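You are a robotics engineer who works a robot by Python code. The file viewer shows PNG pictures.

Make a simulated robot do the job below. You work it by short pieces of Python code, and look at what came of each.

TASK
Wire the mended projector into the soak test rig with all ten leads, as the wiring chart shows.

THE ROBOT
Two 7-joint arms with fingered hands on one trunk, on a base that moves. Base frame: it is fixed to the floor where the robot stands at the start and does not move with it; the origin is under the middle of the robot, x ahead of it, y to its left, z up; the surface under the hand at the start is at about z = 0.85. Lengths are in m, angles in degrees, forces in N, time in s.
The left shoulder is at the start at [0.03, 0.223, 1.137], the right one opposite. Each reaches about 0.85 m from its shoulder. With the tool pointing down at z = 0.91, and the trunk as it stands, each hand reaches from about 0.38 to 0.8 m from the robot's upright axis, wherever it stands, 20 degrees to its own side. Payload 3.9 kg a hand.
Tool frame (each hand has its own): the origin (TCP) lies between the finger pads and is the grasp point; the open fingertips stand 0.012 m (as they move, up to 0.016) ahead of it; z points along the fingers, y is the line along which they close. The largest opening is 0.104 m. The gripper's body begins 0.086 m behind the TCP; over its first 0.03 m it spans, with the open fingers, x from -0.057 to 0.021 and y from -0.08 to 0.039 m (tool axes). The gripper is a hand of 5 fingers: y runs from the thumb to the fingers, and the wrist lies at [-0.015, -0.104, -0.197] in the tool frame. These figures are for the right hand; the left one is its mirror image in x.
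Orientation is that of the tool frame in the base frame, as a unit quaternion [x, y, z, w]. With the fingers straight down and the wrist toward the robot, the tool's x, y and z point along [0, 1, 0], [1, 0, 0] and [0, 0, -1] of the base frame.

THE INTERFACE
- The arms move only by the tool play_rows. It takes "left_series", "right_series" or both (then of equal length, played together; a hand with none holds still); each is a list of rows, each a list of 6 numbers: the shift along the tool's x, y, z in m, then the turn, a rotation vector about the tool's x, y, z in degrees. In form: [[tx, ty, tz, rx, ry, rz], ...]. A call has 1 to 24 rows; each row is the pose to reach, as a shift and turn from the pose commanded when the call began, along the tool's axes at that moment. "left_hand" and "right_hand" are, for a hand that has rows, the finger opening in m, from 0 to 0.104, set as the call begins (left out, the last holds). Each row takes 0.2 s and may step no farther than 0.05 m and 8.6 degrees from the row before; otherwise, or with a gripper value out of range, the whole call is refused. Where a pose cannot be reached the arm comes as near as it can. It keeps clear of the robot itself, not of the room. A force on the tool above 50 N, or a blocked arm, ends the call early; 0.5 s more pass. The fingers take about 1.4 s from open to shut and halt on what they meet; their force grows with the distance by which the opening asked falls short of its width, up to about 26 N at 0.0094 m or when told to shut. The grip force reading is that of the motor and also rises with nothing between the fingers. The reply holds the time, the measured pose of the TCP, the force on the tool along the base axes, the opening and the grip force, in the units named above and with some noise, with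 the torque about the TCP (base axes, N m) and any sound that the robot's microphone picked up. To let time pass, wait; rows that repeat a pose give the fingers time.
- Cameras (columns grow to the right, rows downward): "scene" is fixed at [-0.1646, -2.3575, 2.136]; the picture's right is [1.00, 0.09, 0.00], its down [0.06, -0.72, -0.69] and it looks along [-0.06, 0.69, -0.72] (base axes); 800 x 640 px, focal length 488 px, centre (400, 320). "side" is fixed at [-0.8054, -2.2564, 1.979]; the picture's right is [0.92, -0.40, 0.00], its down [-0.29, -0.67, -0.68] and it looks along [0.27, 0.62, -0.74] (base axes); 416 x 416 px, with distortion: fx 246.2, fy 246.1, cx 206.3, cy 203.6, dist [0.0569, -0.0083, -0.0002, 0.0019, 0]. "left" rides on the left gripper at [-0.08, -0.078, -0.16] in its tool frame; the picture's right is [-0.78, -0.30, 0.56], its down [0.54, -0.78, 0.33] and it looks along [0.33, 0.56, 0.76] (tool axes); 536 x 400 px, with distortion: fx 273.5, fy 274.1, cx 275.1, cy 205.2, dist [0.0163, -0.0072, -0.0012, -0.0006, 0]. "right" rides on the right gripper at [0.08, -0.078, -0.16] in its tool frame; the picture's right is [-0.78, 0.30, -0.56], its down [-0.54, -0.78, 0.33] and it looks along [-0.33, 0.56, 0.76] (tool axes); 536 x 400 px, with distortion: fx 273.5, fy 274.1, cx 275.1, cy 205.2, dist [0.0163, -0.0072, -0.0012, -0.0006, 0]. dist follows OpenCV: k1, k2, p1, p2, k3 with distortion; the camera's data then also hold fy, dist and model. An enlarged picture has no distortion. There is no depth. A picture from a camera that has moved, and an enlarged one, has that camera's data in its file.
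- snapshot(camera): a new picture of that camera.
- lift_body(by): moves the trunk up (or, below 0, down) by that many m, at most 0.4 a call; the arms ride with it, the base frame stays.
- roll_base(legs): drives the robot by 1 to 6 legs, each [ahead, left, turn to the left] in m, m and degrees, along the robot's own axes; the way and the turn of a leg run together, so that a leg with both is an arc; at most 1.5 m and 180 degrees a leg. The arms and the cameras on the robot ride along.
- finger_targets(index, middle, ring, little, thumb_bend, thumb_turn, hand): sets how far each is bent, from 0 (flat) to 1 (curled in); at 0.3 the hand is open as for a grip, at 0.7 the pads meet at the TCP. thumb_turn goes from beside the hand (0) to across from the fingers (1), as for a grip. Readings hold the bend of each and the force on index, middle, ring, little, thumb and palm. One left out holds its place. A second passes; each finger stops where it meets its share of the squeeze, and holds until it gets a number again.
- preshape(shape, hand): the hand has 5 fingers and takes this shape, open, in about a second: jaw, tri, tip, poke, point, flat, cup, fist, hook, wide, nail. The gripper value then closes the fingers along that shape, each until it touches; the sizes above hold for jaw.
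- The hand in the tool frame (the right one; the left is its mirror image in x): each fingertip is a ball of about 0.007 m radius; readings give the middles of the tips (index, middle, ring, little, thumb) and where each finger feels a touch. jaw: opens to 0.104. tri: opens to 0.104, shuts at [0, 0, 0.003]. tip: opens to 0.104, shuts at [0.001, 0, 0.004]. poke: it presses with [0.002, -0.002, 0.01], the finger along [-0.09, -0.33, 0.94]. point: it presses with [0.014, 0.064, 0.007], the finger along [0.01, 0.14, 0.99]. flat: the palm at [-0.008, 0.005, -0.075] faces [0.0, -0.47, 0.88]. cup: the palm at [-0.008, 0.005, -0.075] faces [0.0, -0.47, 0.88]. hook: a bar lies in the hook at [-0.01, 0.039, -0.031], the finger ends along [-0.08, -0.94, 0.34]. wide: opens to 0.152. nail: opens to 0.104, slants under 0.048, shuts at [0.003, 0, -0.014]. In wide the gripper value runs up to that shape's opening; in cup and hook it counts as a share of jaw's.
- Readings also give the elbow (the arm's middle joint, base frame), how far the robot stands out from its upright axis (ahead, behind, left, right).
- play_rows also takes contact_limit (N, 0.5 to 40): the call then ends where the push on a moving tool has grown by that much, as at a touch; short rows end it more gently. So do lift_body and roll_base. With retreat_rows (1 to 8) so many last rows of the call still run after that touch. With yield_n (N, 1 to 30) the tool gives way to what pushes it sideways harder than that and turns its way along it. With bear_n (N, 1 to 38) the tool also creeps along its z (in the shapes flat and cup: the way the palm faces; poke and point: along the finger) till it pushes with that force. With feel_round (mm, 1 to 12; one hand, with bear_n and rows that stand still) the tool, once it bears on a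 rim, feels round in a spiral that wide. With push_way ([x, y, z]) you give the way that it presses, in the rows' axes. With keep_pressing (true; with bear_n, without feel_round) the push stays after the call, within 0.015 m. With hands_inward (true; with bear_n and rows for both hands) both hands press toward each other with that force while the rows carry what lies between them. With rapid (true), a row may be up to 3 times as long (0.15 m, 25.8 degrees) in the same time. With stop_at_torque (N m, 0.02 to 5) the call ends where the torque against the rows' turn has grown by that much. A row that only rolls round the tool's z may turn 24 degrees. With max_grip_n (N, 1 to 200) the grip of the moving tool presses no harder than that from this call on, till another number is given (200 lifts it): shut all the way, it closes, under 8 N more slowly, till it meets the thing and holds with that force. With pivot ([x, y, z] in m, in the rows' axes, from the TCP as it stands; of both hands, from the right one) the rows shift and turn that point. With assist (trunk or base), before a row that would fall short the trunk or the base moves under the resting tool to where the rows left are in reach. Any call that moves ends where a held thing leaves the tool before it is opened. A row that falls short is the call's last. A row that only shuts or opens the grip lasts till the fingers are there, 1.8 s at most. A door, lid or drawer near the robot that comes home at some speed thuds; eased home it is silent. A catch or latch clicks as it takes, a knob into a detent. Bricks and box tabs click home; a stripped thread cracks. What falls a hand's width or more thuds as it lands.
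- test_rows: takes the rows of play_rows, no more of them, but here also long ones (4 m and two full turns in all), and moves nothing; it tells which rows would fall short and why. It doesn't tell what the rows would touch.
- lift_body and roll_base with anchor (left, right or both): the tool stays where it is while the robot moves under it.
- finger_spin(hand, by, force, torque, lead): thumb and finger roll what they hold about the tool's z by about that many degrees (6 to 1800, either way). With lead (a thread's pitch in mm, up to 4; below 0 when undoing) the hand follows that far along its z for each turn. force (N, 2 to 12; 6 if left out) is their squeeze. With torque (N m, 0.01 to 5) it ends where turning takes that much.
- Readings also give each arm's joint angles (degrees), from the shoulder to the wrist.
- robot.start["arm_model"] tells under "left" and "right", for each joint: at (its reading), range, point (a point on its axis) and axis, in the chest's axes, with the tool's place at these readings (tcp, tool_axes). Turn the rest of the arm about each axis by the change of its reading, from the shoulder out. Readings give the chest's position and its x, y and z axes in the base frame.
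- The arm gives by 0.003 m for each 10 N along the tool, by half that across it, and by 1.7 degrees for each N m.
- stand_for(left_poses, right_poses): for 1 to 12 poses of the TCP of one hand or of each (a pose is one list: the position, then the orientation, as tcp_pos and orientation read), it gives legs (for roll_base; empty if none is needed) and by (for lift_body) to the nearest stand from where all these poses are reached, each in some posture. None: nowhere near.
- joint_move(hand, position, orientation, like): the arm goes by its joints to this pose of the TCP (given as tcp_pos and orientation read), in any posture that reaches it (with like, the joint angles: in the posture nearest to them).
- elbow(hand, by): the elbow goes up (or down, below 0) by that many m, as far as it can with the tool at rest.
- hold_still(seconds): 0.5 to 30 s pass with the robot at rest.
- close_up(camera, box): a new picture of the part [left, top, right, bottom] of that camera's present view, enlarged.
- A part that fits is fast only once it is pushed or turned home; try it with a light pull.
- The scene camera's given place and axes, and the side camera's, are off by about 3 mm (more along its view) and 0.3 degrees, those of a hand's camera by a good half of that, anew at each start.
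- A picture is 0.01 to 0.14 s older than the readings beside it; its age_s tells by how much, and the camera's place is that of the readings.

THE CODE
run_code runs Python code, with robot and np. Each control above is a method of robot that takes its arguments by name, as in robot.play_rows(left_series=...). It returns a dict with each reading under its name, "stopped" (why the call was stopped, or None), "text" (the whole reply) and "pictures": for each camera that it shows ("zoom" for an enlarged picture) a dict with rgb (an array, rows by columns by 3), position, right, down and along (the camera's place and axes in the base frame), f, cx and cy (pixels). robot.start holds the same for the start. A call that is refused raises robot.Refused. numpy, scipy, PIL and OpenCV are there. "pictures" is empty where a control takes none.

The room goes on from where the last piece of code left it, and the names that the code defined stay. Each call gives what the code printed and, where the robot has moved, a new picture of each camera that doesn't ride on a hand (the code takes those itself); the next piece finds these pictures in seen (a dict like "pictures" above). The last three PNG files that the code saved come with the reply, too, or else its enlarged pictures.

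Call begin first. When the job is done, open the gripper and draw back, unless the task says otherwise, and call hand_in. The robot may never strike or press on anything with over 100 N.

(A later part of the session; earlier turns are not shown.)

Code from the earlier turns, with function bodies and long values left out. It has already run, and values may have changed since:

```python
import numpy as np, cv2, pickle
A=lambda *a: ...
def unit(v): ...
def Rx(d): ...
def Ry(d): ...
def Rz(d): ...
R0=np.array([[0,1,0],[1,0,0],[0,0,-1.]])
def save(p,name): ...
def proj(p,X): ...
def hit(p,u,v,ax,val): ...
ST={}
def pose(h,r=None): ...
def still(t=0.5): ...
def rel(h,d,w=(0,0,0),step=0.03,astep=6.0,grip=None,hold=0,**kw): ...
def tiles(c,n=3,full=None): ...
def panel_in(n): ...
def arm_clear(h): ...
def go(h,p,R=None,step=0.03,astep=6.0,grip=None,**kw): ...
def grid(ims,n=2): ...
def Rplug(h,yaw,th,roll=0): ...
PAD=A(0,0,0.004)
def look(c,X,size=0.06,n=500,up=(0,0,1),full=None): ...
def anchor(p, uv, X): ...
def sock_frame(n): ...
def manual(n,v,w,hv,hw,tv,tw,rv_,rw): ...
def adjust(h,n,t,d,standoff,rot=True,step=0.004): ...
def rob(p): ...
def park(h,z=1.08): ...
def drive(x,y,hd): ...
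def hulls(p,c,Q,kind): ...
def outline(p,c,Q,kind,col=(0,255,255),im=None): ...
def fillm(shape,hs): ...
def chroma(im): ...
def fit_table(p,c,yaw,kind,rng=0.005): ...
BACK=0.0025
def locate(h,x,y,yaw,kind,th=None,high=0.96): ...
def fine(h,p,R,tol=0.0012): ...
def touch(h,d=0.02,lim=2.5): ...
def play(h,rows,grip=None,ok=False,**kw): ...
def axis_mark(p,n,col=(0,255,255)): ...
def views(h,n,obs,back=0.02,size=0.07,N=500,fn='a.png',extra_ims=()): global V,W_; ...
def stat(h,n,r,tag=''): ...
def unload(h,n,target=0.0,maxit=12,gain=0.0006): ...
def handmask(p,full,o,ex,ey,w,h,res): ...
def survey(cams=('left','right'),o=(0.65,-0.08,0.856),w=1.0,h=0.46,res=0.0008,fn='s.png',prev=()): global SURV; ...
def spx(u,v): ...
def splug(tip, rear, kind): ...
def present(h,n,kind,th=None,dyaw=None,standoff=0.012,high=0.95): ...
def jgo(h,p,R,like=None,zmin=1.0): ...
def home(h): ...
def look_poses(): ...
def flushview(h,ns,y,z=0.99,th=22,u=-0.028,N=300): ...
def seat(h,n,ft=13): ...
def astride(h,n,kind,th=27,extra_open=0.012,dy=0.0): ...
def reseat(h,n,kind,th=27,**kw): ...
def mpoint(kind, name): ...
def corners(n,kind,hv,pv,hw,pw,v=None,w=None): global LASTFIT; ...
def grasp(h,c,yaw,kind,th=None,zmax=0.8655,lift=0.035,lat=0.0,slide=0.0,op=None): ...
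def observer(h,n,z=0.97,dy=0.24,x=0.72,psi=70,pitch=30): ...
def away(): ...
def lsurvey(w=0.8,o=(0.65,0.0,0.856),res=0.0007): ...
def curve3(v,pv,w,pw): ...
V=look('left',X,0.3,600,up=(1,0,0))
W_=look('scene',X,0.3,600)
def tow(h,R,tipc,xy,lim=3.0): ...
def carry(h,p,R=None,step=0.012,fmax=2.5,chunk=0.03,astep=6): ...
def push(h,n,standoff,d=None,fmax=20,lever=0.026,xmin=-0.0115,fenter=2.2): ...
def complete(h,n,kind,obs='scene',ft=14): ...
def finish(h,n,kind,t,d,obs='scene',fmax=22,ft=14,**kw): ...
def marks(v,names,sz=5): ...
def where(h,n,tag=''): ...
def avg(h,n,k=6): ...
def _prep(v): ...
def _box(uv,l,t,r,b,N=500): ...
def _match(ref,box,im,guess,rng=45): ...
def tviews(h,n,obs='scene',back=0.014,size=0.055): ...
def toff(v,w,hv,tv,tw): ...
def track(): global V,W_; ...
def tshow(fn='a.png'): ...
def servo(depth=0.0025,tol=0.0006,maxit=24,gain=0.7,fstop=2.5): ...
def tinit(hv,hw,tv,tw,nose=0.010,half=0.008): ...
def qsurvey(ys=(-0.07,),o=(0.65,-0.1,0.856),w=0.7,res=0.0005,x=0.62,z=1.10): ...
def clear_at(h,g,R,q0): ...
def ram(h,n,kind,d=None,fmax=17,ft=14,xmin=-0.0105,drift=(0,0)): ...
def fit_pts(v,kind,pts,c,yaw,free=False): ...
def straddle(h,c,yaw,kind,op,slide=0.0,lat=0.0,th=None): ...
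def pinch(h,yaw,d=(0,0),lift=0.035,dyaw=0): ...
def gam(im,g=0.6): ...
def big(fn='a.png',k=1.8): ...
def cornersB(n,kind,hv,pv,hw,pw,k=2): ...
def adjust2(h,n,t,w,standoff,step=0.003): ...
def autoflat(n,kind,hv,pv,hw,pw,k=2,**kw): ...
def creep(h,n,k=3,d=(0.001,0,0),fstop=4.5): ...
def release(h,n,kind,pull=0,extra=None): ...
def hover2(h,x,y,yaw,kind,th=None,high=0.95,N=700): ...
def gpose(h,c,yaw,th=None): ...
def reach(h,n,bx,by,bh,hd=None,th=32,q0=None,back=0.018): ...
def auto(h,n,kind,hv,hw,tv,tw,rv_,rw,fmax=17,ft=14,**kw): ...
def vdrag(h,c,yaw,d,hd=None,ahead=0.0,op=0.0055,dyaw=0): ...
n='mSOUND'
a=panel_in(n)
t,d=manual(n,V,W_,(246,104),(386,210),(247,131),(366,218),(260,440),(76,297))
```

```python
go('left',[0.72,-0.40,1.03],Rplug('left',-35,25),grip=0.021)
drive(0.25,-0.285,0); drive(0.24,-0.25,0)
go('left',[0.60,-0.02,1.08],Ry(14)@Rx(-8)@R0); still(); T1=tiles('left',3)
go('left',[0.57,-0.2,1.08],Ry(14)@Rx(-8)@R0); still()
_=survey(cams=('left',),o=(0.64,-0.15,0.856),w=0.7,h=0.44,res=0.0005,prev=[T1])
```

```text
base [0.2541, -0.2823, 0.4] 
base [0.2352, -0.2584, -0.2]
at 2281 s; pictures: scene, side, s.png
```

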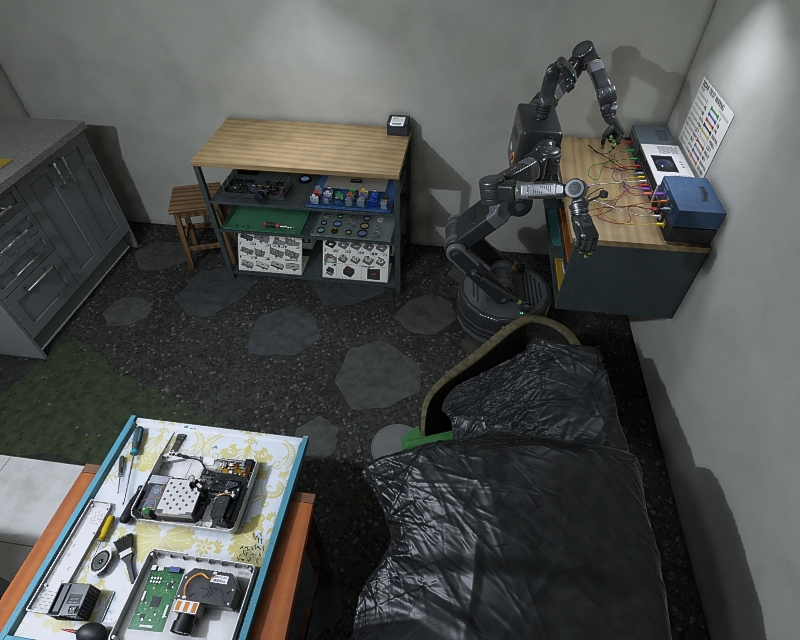

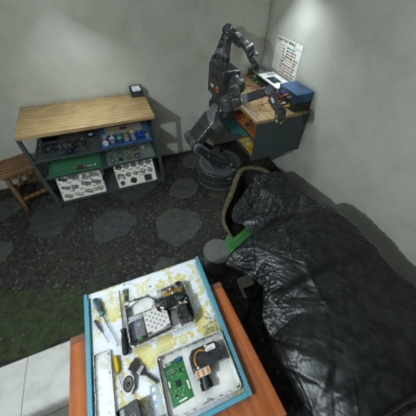

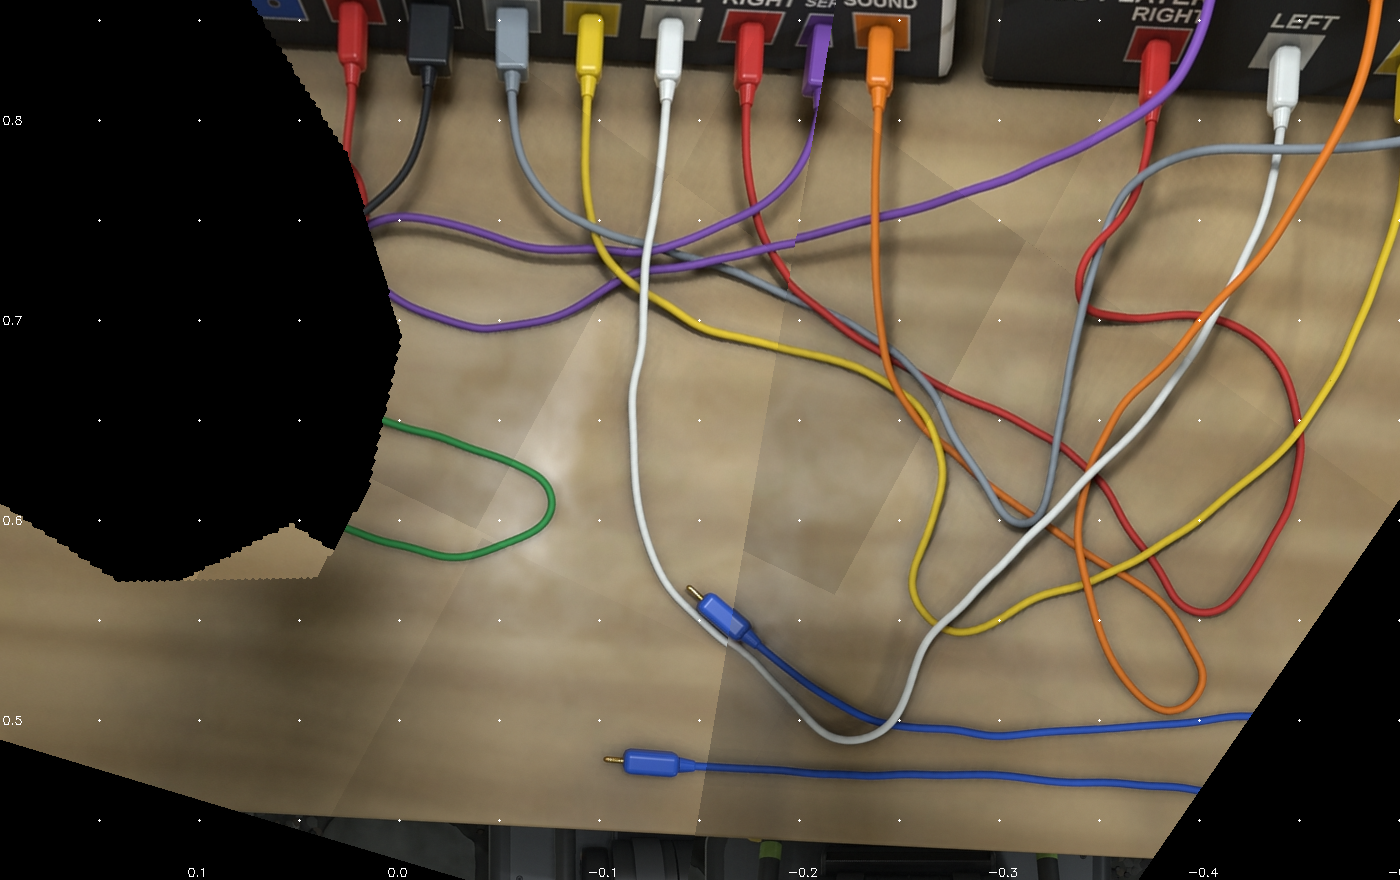

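```python
x,y,yaw=splug((687,586),(760,647),'rca'); print(x,y,yaw)
go('left',[0.63,-0.16,1.0],Rplug('left',-45,18)); go('left',[0.62,-0.16,0.94],Rplug('left',0,28)); go('left',[0.58,-0.16,0.93],Rplug('left',40,30))
c,yaw,sc,im=locate('left',x,y,yaw,'rca',high=0.92); print(ST['left_joint angles'],arm_clear('left'))
im2=look('left',c,0.14,400,up=Rz(yaw)@A(1,0,0))
assert sc>0.6
c2=vdrag('left',c,yaw,(0.004,-0.034),dyaw=0)
c,yaw,sc,im3=locate('left',c2[0],c2[1],yaw-6,'rca',high=0.9)
save(grid([im,im2,im3,look('left',c,0.14,400,up=Rz(yaw)@A(1,0,0))],4),'a.png')
```

```text
0.5508587822359022 -0.16276735896359235 50.11731484997267
located [ 0.5509 -0.1633  0.856 ] yaw 50.2 score 0.78
[100.9, -2.2, -114.8, 98.8, -67.8, 108.1, 68.0] {'stack': 0.252, 'proj': 0.276, 'table': 0.173, 'lwall': 0.449, 'fwall': 0.438}
touch z 0.8701 [0.6, 0.0, 0.0, 0.0, 0.4, 0.0] [0.06, 0.55, 1.17]
  >> stopped in row 9 (left hand): the held thing left the tool; the commanded pose is now the measured one
[-0.3, 0.3, 4.7] [4.7, 0.1, 0.0, 0.1, 0.0, 0.0]
located [ 0.575 -0.185  0.856] yaw 71.8 score -0.20
at 2302 s; pictures: scene, side, a.png
```

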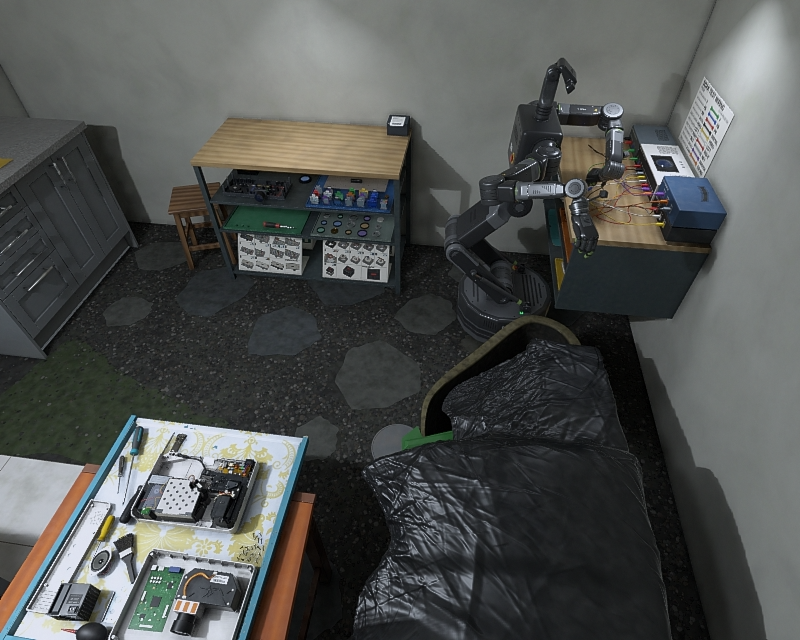

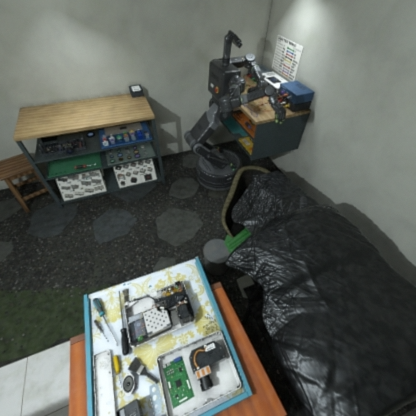

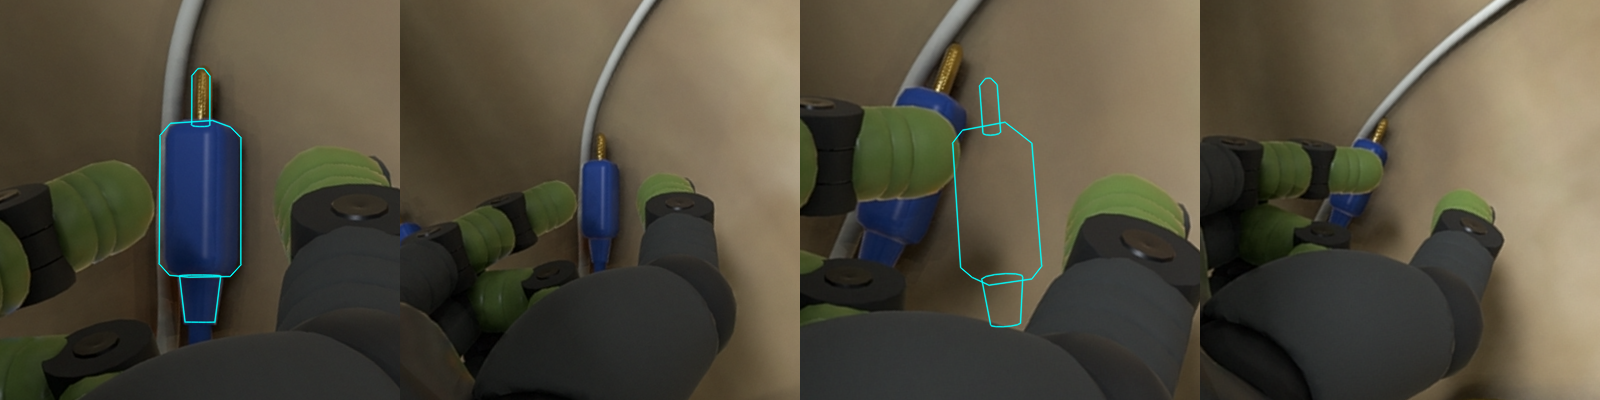

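```python
v=look('left',c,0.07,400,up=Rz(yaw)@A(1,0,0))
tp=hit(v,156,45,2,0.856); bt=hit(v,78,262,2,0.856); dd=unit(tp-bt); c=tp-dd*0.0232; yaw=np.degrees(np.arctan2(dd[1],dd[0])); print(c,yaw)
c,yaw,sc,im=locate('left',c[0],c[1],yaw,'rca',high=0.9)
v=look('left',c+Rz(yaw)@A(0.02,0,0),0.12,600,up=Rz(yaw)@A(1,0,0)); im2=v['rgb'].copy()
for i in range(-3,8):
    for j in range(-4,5):
        u=proj(v,A(c[0],c[1],0.852)+Rz(yaw)@A(i*0.01,j*0.01,0)); cv2.circle(im2,(int(u[0]),int(u[1])),1 if i or j else 3,(0,255,255),-1)
save(grid([cv2.resize(im,(600,600)),im2]),'a.png')
```

```text
[ 0.5619 -0.172   0.856 ] 51.46929571785407
located [ 0.563  -0.1703  0.856 ] yaw 46.5 score 0.79
at 2303 s; pictures: scene, side, a.png
```

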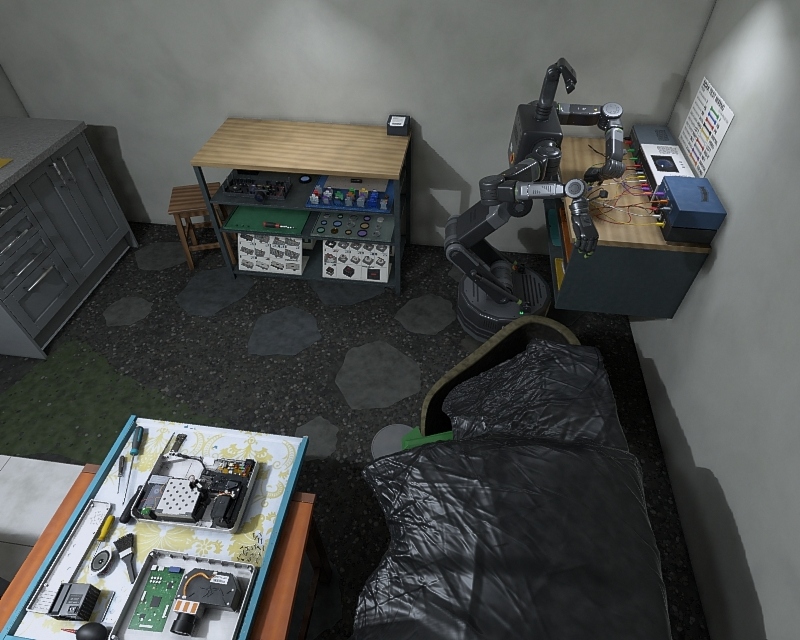

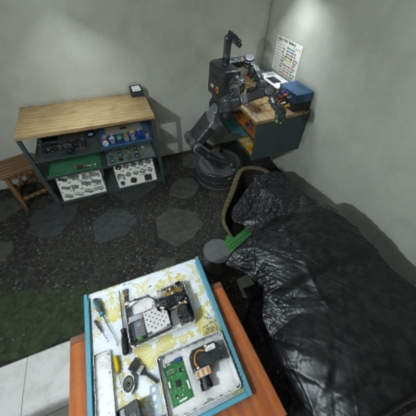

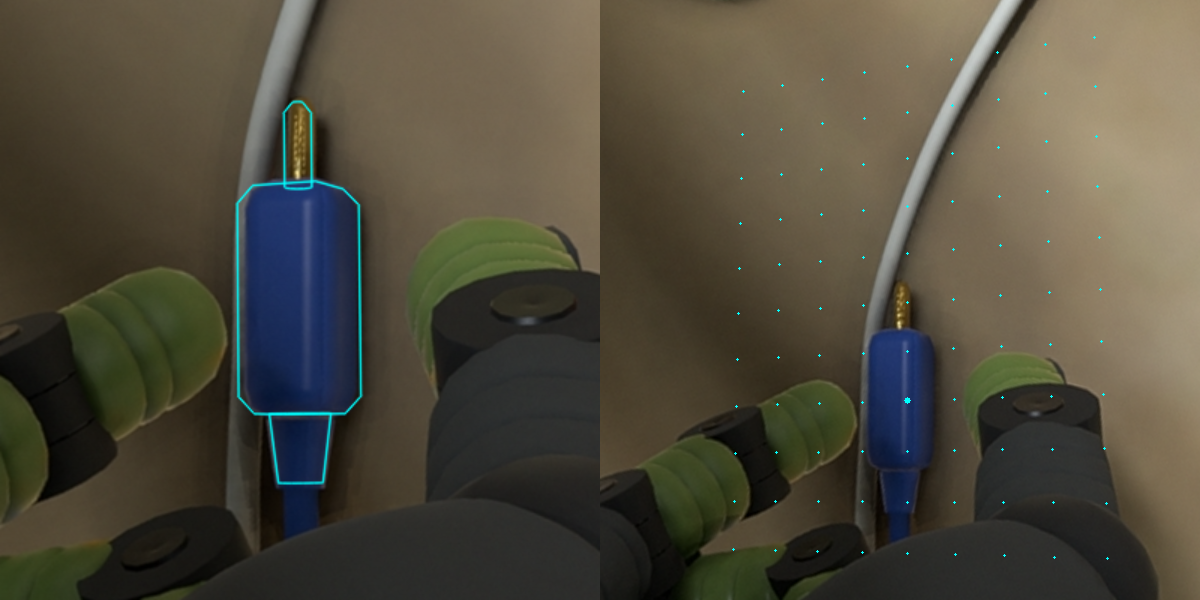

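```python
Q=Rz(yaw); g,R=gpose('left',c,yaw); g[2]=0.863; s=g+Q@A(0.038,-0.029,0)
go('left',s+A(0,0,0.025),R,step=0.01,grip=0.021); go('left',s+A(0,0,0.008),R,step=0.004); fine('left',s+A(0,0,0.008),R); touch('left',0.014,2.0); print(pose('left')[0])
rel('left',[0,0,0.001],step=0.002)
rel('left',Q@A(0,0.033,0),step=0.003,contact_limit=4,ok=True); rel('left',Q@A(-0.038,-0.003,0),step=0.003,contact_limit=4,ok=True); still()
v=look('left',c,0.07,400,up=Q@A(1,0,0)); c2,y2,sc=fit_table(v,c,yaw,'rca',0.004); g2,_=gpose('left',c2,yaw); print(c2,y2,sc,Q.T@(g2-pose('left')[0]))
save(grid([outline(v,c2,Rz(y2),'rca'),look('left',c,0.14,400,up=Q@A(1,0,0))]),'a.png')
```

```text
!! off by 0.0030 m 0.5 deg
[ 0.6073 -0.1668  0.8627]
[ 0.5637 -0.1667  0.856 ] 46.158249921700744 0.7920184442810577 [ 0.0043  0.0015 -0.0031]
at 2315 s; pictures: scene, side, a.png
```

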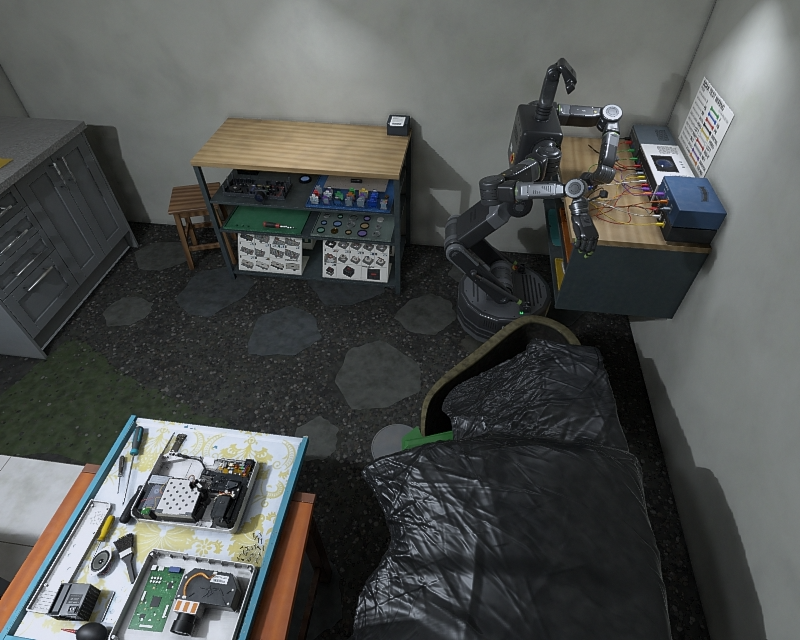

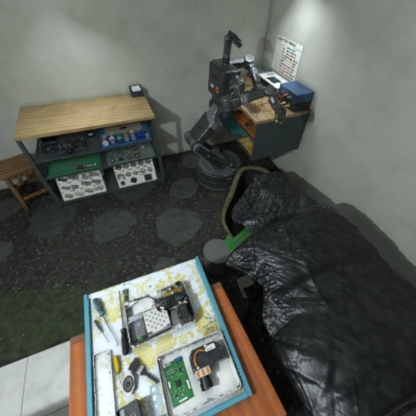

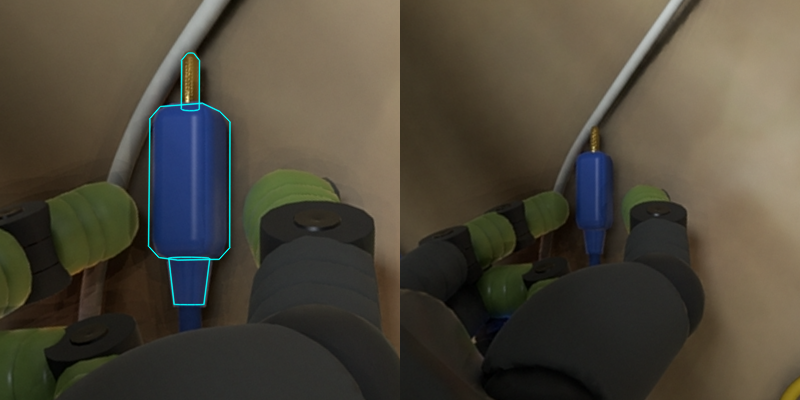

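```python
print(ST['left_finger forces'],ST['left_mean force'])
pinch('left',yaw,(0.0035,0.001),lift=0.015)
p,R=pose('left'); save(grid([look('left',p,0.12,500,up=Q@A(1,0,0)),look('scene',p,0.14,500)]),'a.png')
```

```text
[0.1, 0.1, 0.1, 0.0, 0.1, 0.0] [0.38, 0.19, 0.35]
z 0.8628
held gap 0.0022 ff [11.9, 0.0, 0.1, 0.0, 11.7, 0.0] None
at 2321 s; pictures: scene, side, b.png, a.png
```

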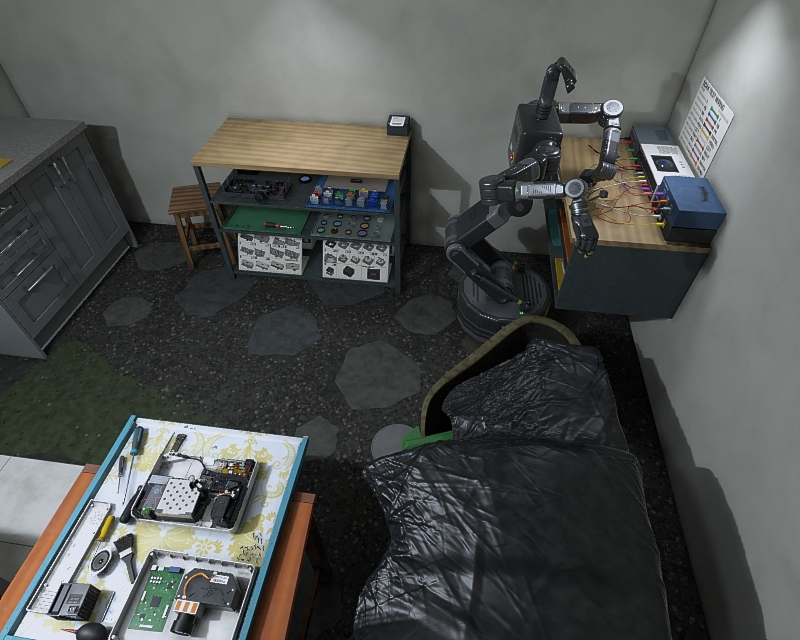

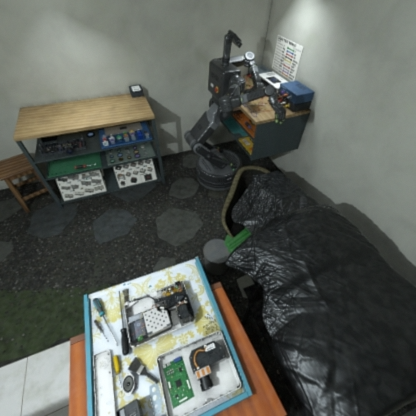

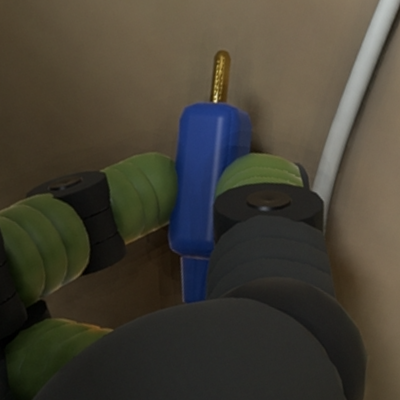

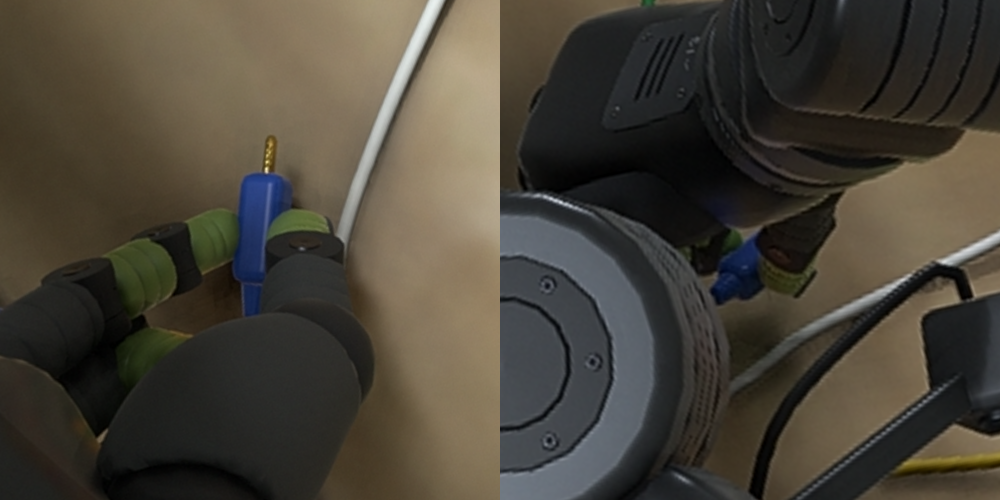

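```python
go('left',[0.565,-0.125,0.872],Rplug('left',55,32),step=0.006); touch('left',0.014,1.5); print(pose('left')[0],ST['left_finger_gap'])
play('left',[[0]*6]*4,0.021); rel('left',[0,0,0.02],step=0.006); still()
p,R=pose('left'); c=p+R@PAD+Rz(55)@A(BACK,0,0)
c,yaw,sc,im=locate('left',c[0],c[1],52,'rca',high=0.9)
save(grid([im,look('left',c,0.14,400,up=Rz(yaw)@A(1,0,0))]),'a.png')
```

```text
[ 0.5645 -0.1258  0.8619] 0.0023
located [ 0.5681 -0.1219  0.856 ] yaw 56.5 score 0.79
at 2330 s; pictures: scene, side, a.png
```

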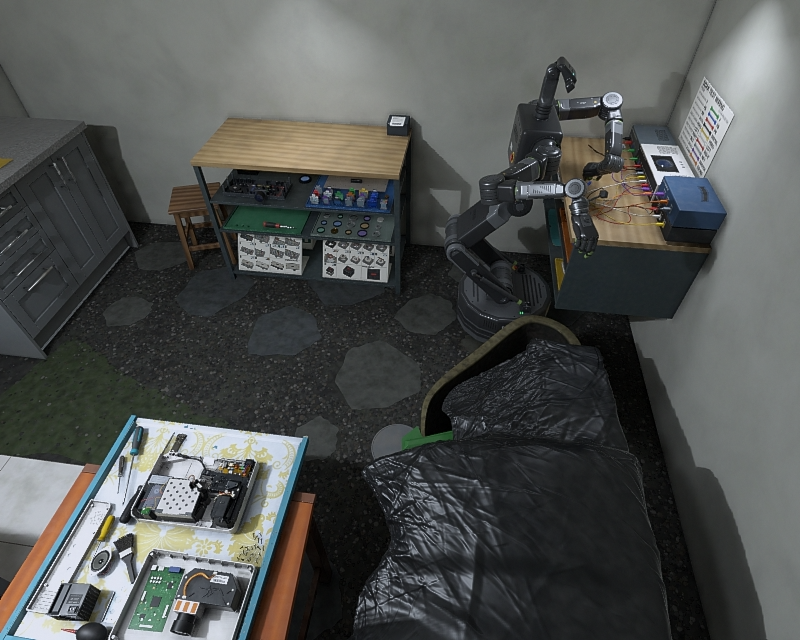

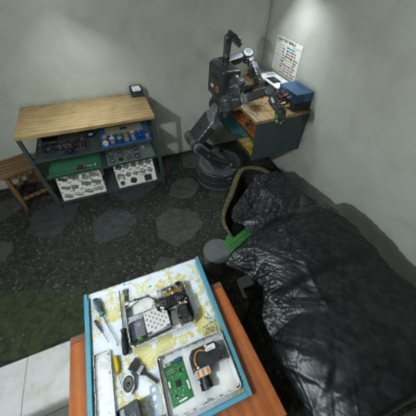

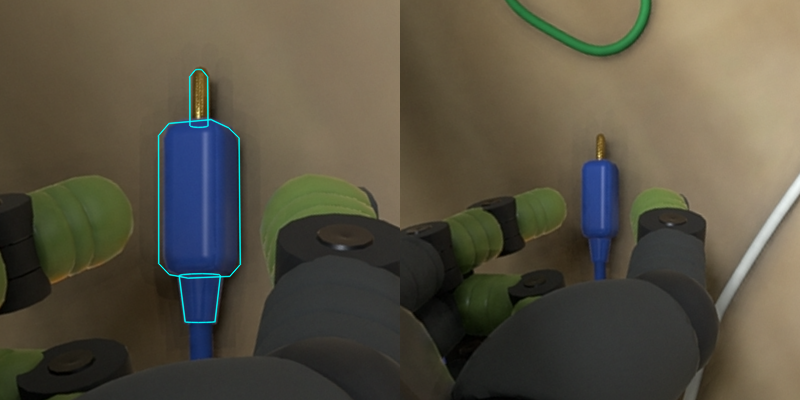

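```python
ims=grasp('left',c,yaw,'rca',lift=0.012)
good=ST['left_finger_gap']>0.0055 and ST['left_finger forces'][0]<16; print(good)
if good:
    rel('left',[0,0,0.04],step=0.008)
    ok=carry('left',[0.64,-0.02,0.935],Rplug('left',40,32))
    if ok: ok=carry('left',[0.745,0.057,0.94],Rplug('left',0,32))
    n='pPB'; a=panel_in(n); F=sock_frame(n)
    if ok: present('left',n,'rca',dyaw=2,high=0.93,standoff=0.010); print(arm_clear('left'),ST['left_mean force']); views('left',n,'scene',0.025,0.08,extra_ims=[look('scene',A(0.63,-0.1,0.88),0.45,500)])
```

```text
touch z 0.8623 err mm [-1.4 -1.1] dyaw 0.7 score 0.66 ff [0.0, 0.0, 0.0, 0.0, 1.1, 0.0]
held gap 0.0051 ff [11.5, 0.0, 0.0, 0.0, 11.5, 0.0] None
False
at 2340 s; pictures: scene, side, b.png
```

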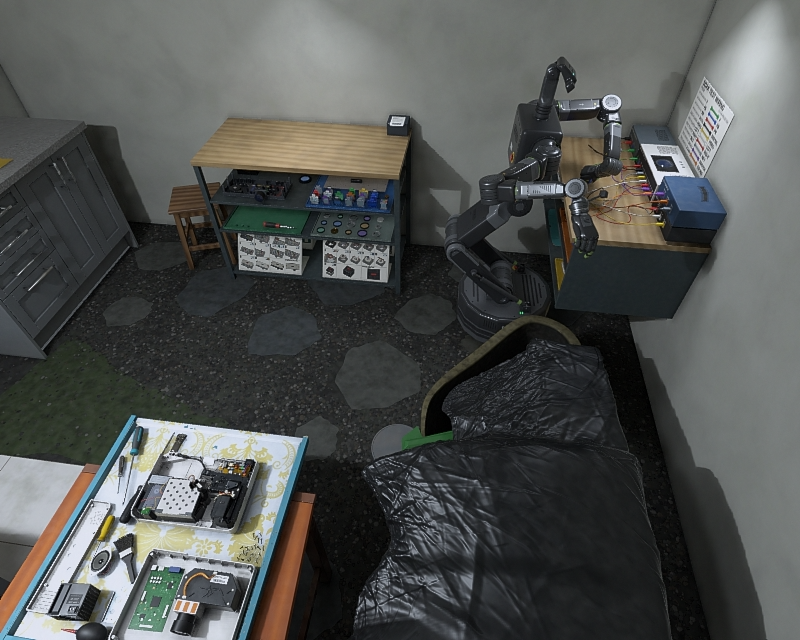

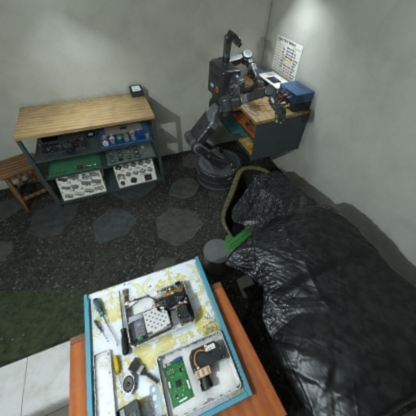

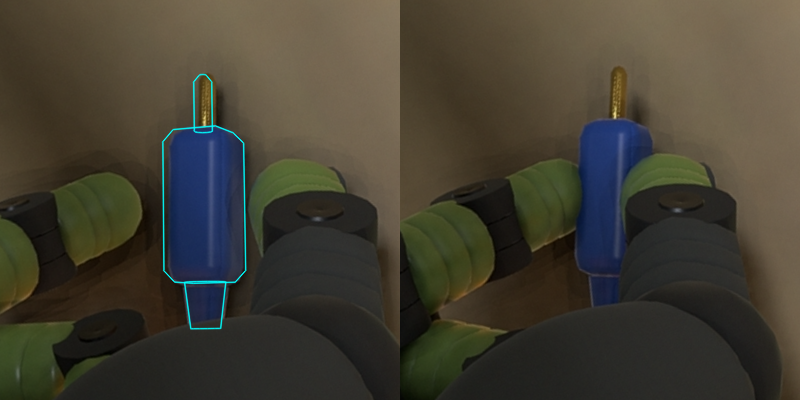

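```python
touch('left',0.016,1.5); play('left',[[0]*6]*4,0.016); rel('left',Rz(yaw)@A(-0.0015,-0.001,0.001),step=0.002,hold=1); touch('left',0.008,3.5); print(pose('left')[0],still()['left_mean force'])
rel('left',[0,0,-0.0008],step=0.002,hold=1); print(still()['left_mean force'])
play('left',[[0]*6]*4,0.0,max_grip_n=200); print(still()['left_mean force'],ST['left_finger_gap']); rel('left',[0,0,0.012],step=0.004); still(); print(ST['left_finger_gap'],ST['left_finger forces'])
p,R=pose('left'); save(look('left',p+R@PAD,0.07,400,up=Rz(yaw)@A(1,0,0))['rgb'],'b.png')
```

```text
[ 0.5663 -0.125   0.8624] [-0.32, 0.06, 2.75]
[-0.69, 0.27, 3.23]
[-0.71, 0.56, 1.72] 0.0063
0.0063 [11.7, 0.1, 0.0, 0.1, 11.7, 0.1]
at 2352 s; pictures: scene, side, b.png
```

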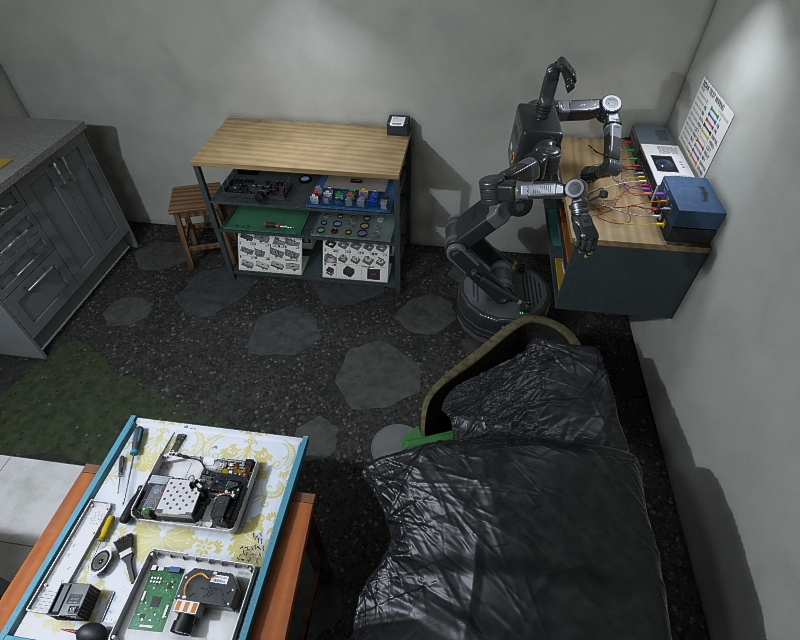

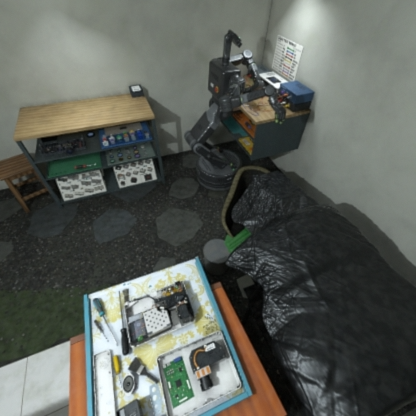

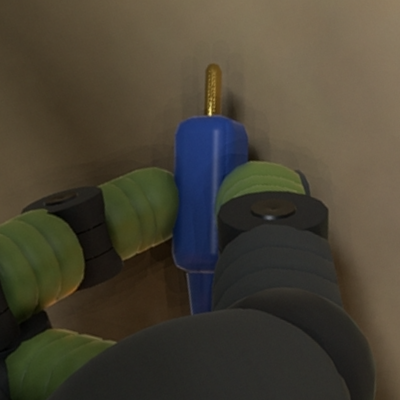

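```python
rel('left',[0,0,0.04],step=0.008)
ok=carry('left',[0.64,-0.02,0.935],Rplug('left',40,32))
if ok: ok=carry('left',[0.745,0.057,0.94],Rplug('left',0,32))
n='pPB'; a=panel_in(n); F=sock_frame(n)
if ok: present('left',n,'rca',dyaw=2,high=0.93,standoff=0.010); print(arm_clear('left'),ST['left_mean force']); views('left',n,'scene',0.025,0.08,extra_ims=[look('scene',A(0.63,-0.1,0.88),0.45,500)])
```

```text
!! off by 0.0034 m 0.3 deg
at [ 0.642 -0.019  0.935] f [-0.3, -0.3, -0.6] ff 11.0
at [0.744 0.058 0.94 ] f [0.2, 0.1, -0.4] ff 11.7
presented [104.9, 39.8, -126.3, 101.2, -129.3, 83.8, -8.6] 11.1 0.0054
{'stack': 0.282, 'proj': 0.134, 'table': 0.163, 'lwall': 0.249, 'fwall': 0.321} [-0.08, 0.1, -0.03]
at 2371 s; pictures: scene, side, a.png
```

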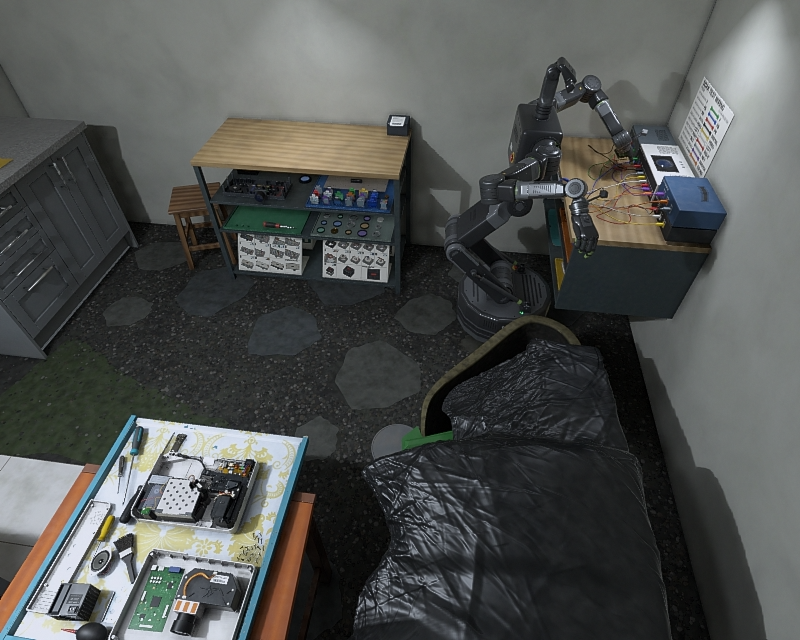

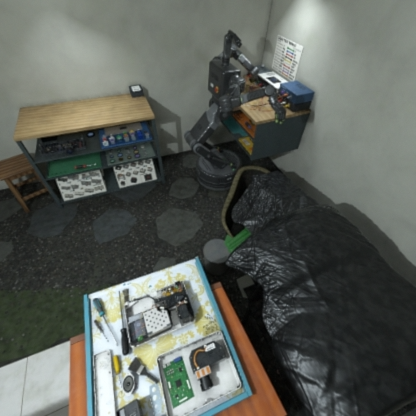

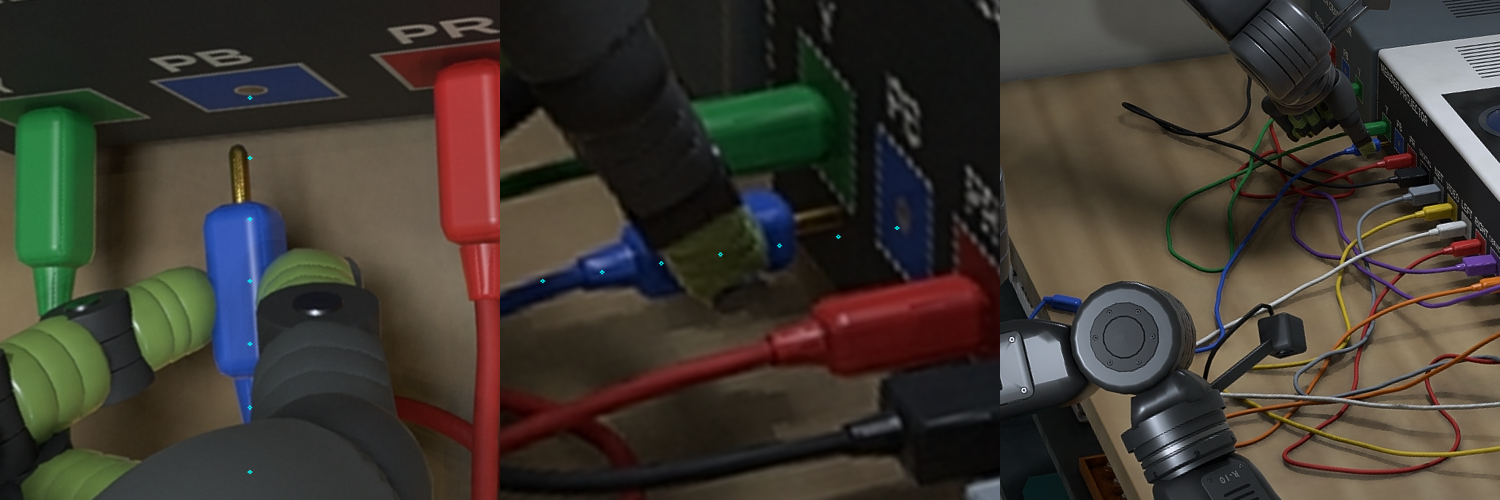

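```python
t,d=manual(n,V,W_,(250,90),(403,214),(237,145),(345,214),(256,420),(80,274))
adjust('left',n,t,unit(a+(d-a)*0.5),0.005); tviews('left',n)
```

```text
tip offset mm [-9.08  2.09  0.49] err [0.04, 0.04] yaw 3.0 pitch up 3.0
at 2374 s; pictures: scene, side, a.png
```

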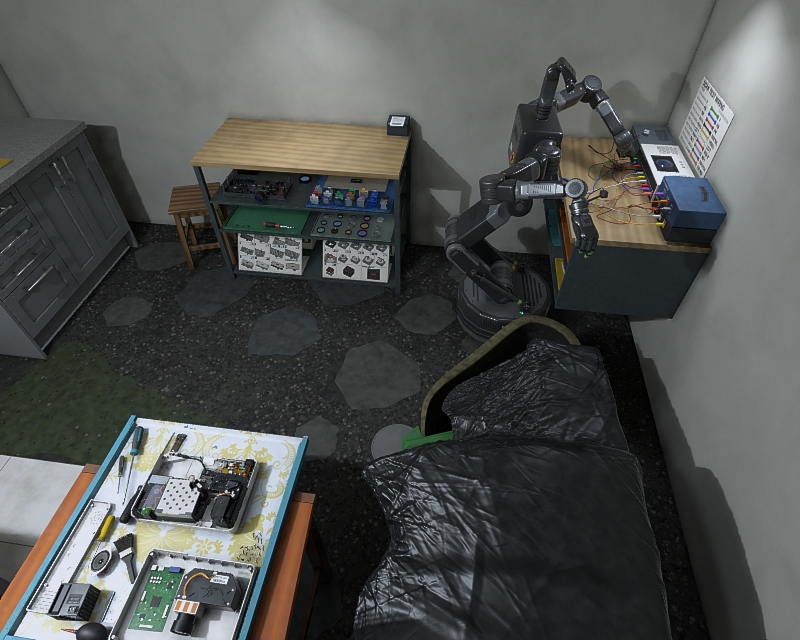

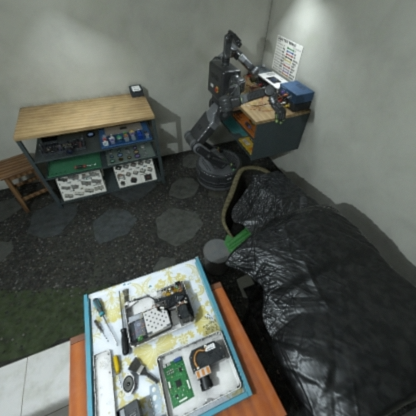

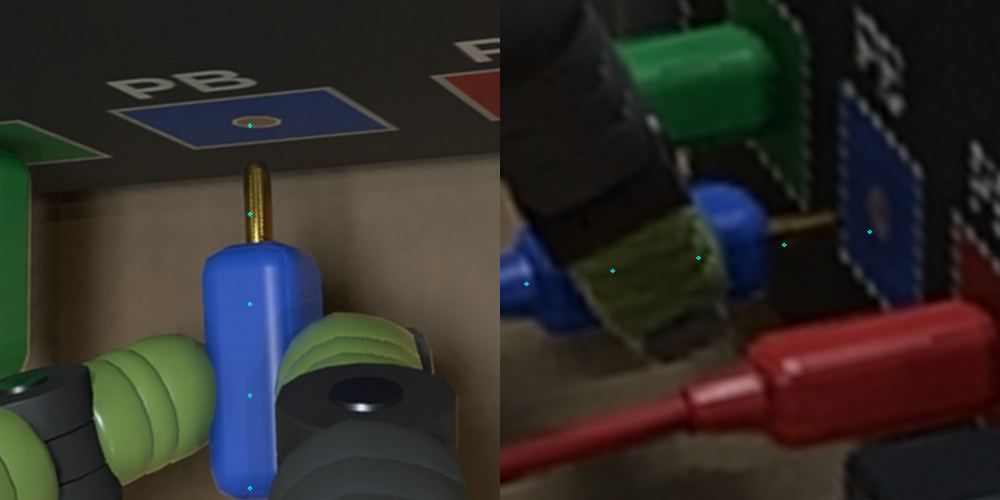

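```python
auto('left',n,'rca',(256,122),(378,213),(256,161),(343,222),(268,495),(5,284))
```

```text
tip offset mm [-4.16  0.21 -0.54] err [0.14, 0.14] yaw 1.7 pitch up 1.0
  mv [ 2.7 -0.1  0.3] off [-2.71 -1.14 -0.03] F [ 0.1  0.1 -0. ] (0.95, 0.94, 0.8) 0.11
  mv [0.5 0.8 0. ] off [-0.66  1.24  0.09] F [-0.3  0.   0. ] (0.91, 0.9, 0.82) 0.16
  mv [-0.6 -0.9 -0.1] off [-2.14  0.06 -0.65] F [-0.3  0.  -0.2] (0.96, 0.97, 0.79) 0.12
  mv [ 0.2 -0.   0.5] off [-2.47 -2.32  0.46] F [-0.2 -0.  -0.3] (0.94, 0.74, 0.71) 0.3
  mv [ 0.3  1.6 -0.3] off [-0.71  0.69  0.86] F [-0.1 -0.3 -0.2] (0.92, 0.87, 0.82) 0.02
  mv [ 0.  -0.5 -0.6] off [-0.43  0.85 -0.1 ] F [-0.2 -0.2 -0.2] (0.92, 0.87, 0.81) 0.06
  mv [ 1.2 -0.4  0. ] off [ 0.73  0.24 -0.29] F [-0.7 -0.1 -0.3] (0.85, 0.84, 0.85) 0.0
  mv [ 1.2 -0.1  0.1] off [1.57 0.36 0.13] F [-1.6 -0.4 -0.1] (0.78, 0.82, 0.81) 0.08
  mv [1. 0. 0.] off [ 2.47 -0.17  0.03] F [-1.6 -1.  -0.2] (0.71, 0.83, 0.71) 0.22
in
   start [-26.9  -1.9   7.2] F [-1.5 -0.9 -0.1] grip 10.7 0.0055
   push [-25.2  -0.7   7.2] F [-3.4 -0.5  0.4] grip 26.0 0.0055
   push [-23.4  -0.9   6.5] F [-6.5 -0.3  1.3] grip 26.2 0.0054
   push [-21.3  -0.4   6.5] F [-9.4 -0.6  1.5] grip 27.0 0.0054
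   push [-19.   -1.    7.5] F [-8.1  0.6  1.2] grip 27.1 0.0054
  >> heard: snap
   push [-16.8  -0.2   5.6] F [-8.6  0.5  2.1] grip 27.3 0.0054
snap True
   seated [-15.   -0.2   7.5] F [-16.7  -0.7   4. ] grip 27.3 0.0055
   at -2.0 N: [-16.5  -0.7   6.3] [-1.8  1.9  1.8]
   open [-0.38, -0.3, 0.05] [0.1, 0.0, 0.1, 0.0, 0.0, 0.1]
at 2410 s; pictures: scene, side, b.png, a.png
```

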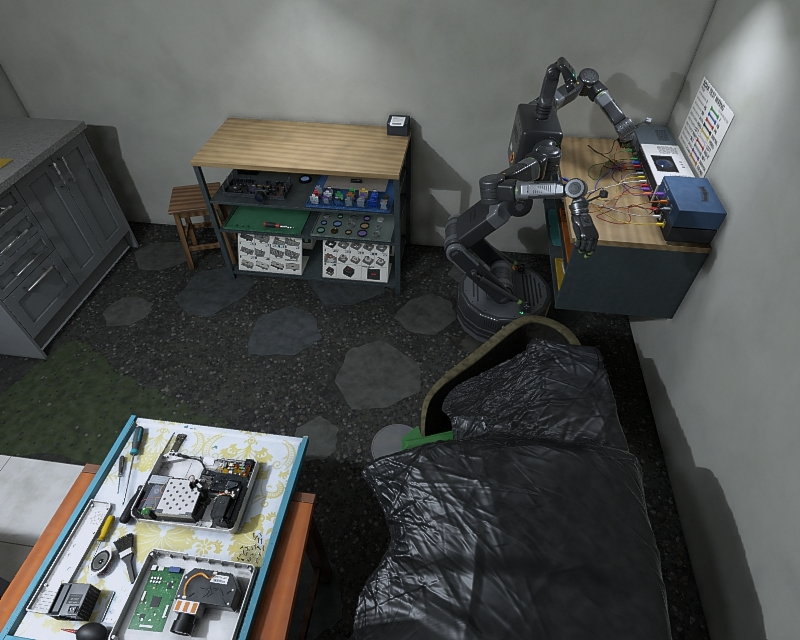

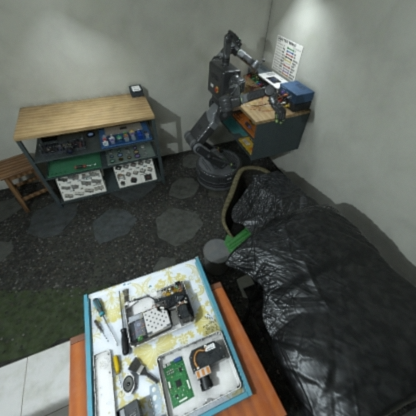

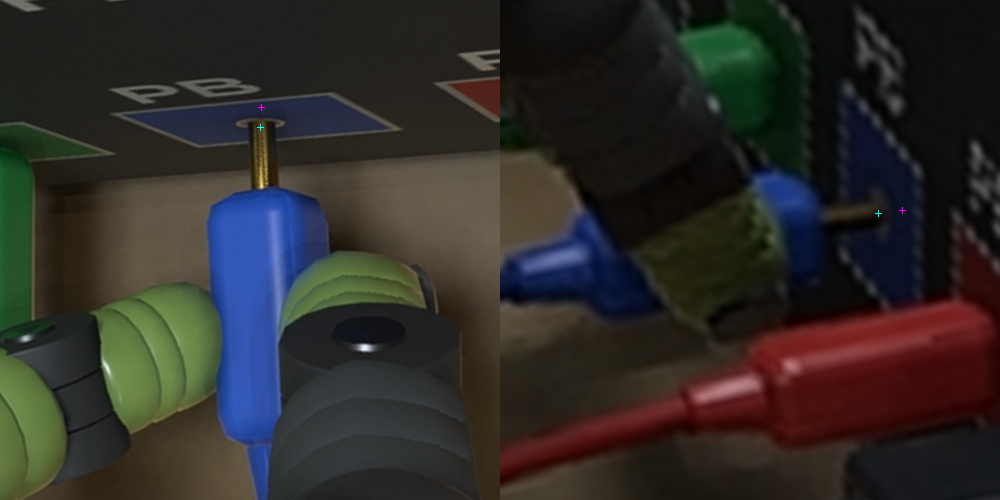

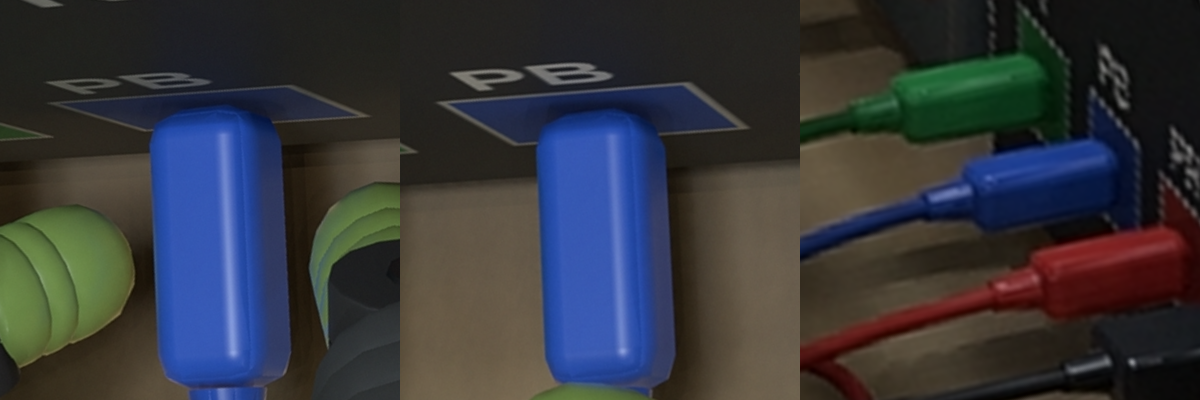

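```python
p,R=pose('left'); go('left',[0.71,p[1],1.0],Rplug('left',-20,25))
go('left',[0.57,-0.03,1.08],Ry(14)@Rx(-8)@R0); still(); T1=tiles('left',3)
go('left',[0.55,-0.2,1.08],Ry(14)@Rx(-8)@R0); still()
_=survey(cams=('left',),o=(0.6,-0.15,0.856),w=0.7,h=0.46,res=0.0005,prev=[T1])
```

```text
at 2418 s; pictures: scene, side, s.png
```

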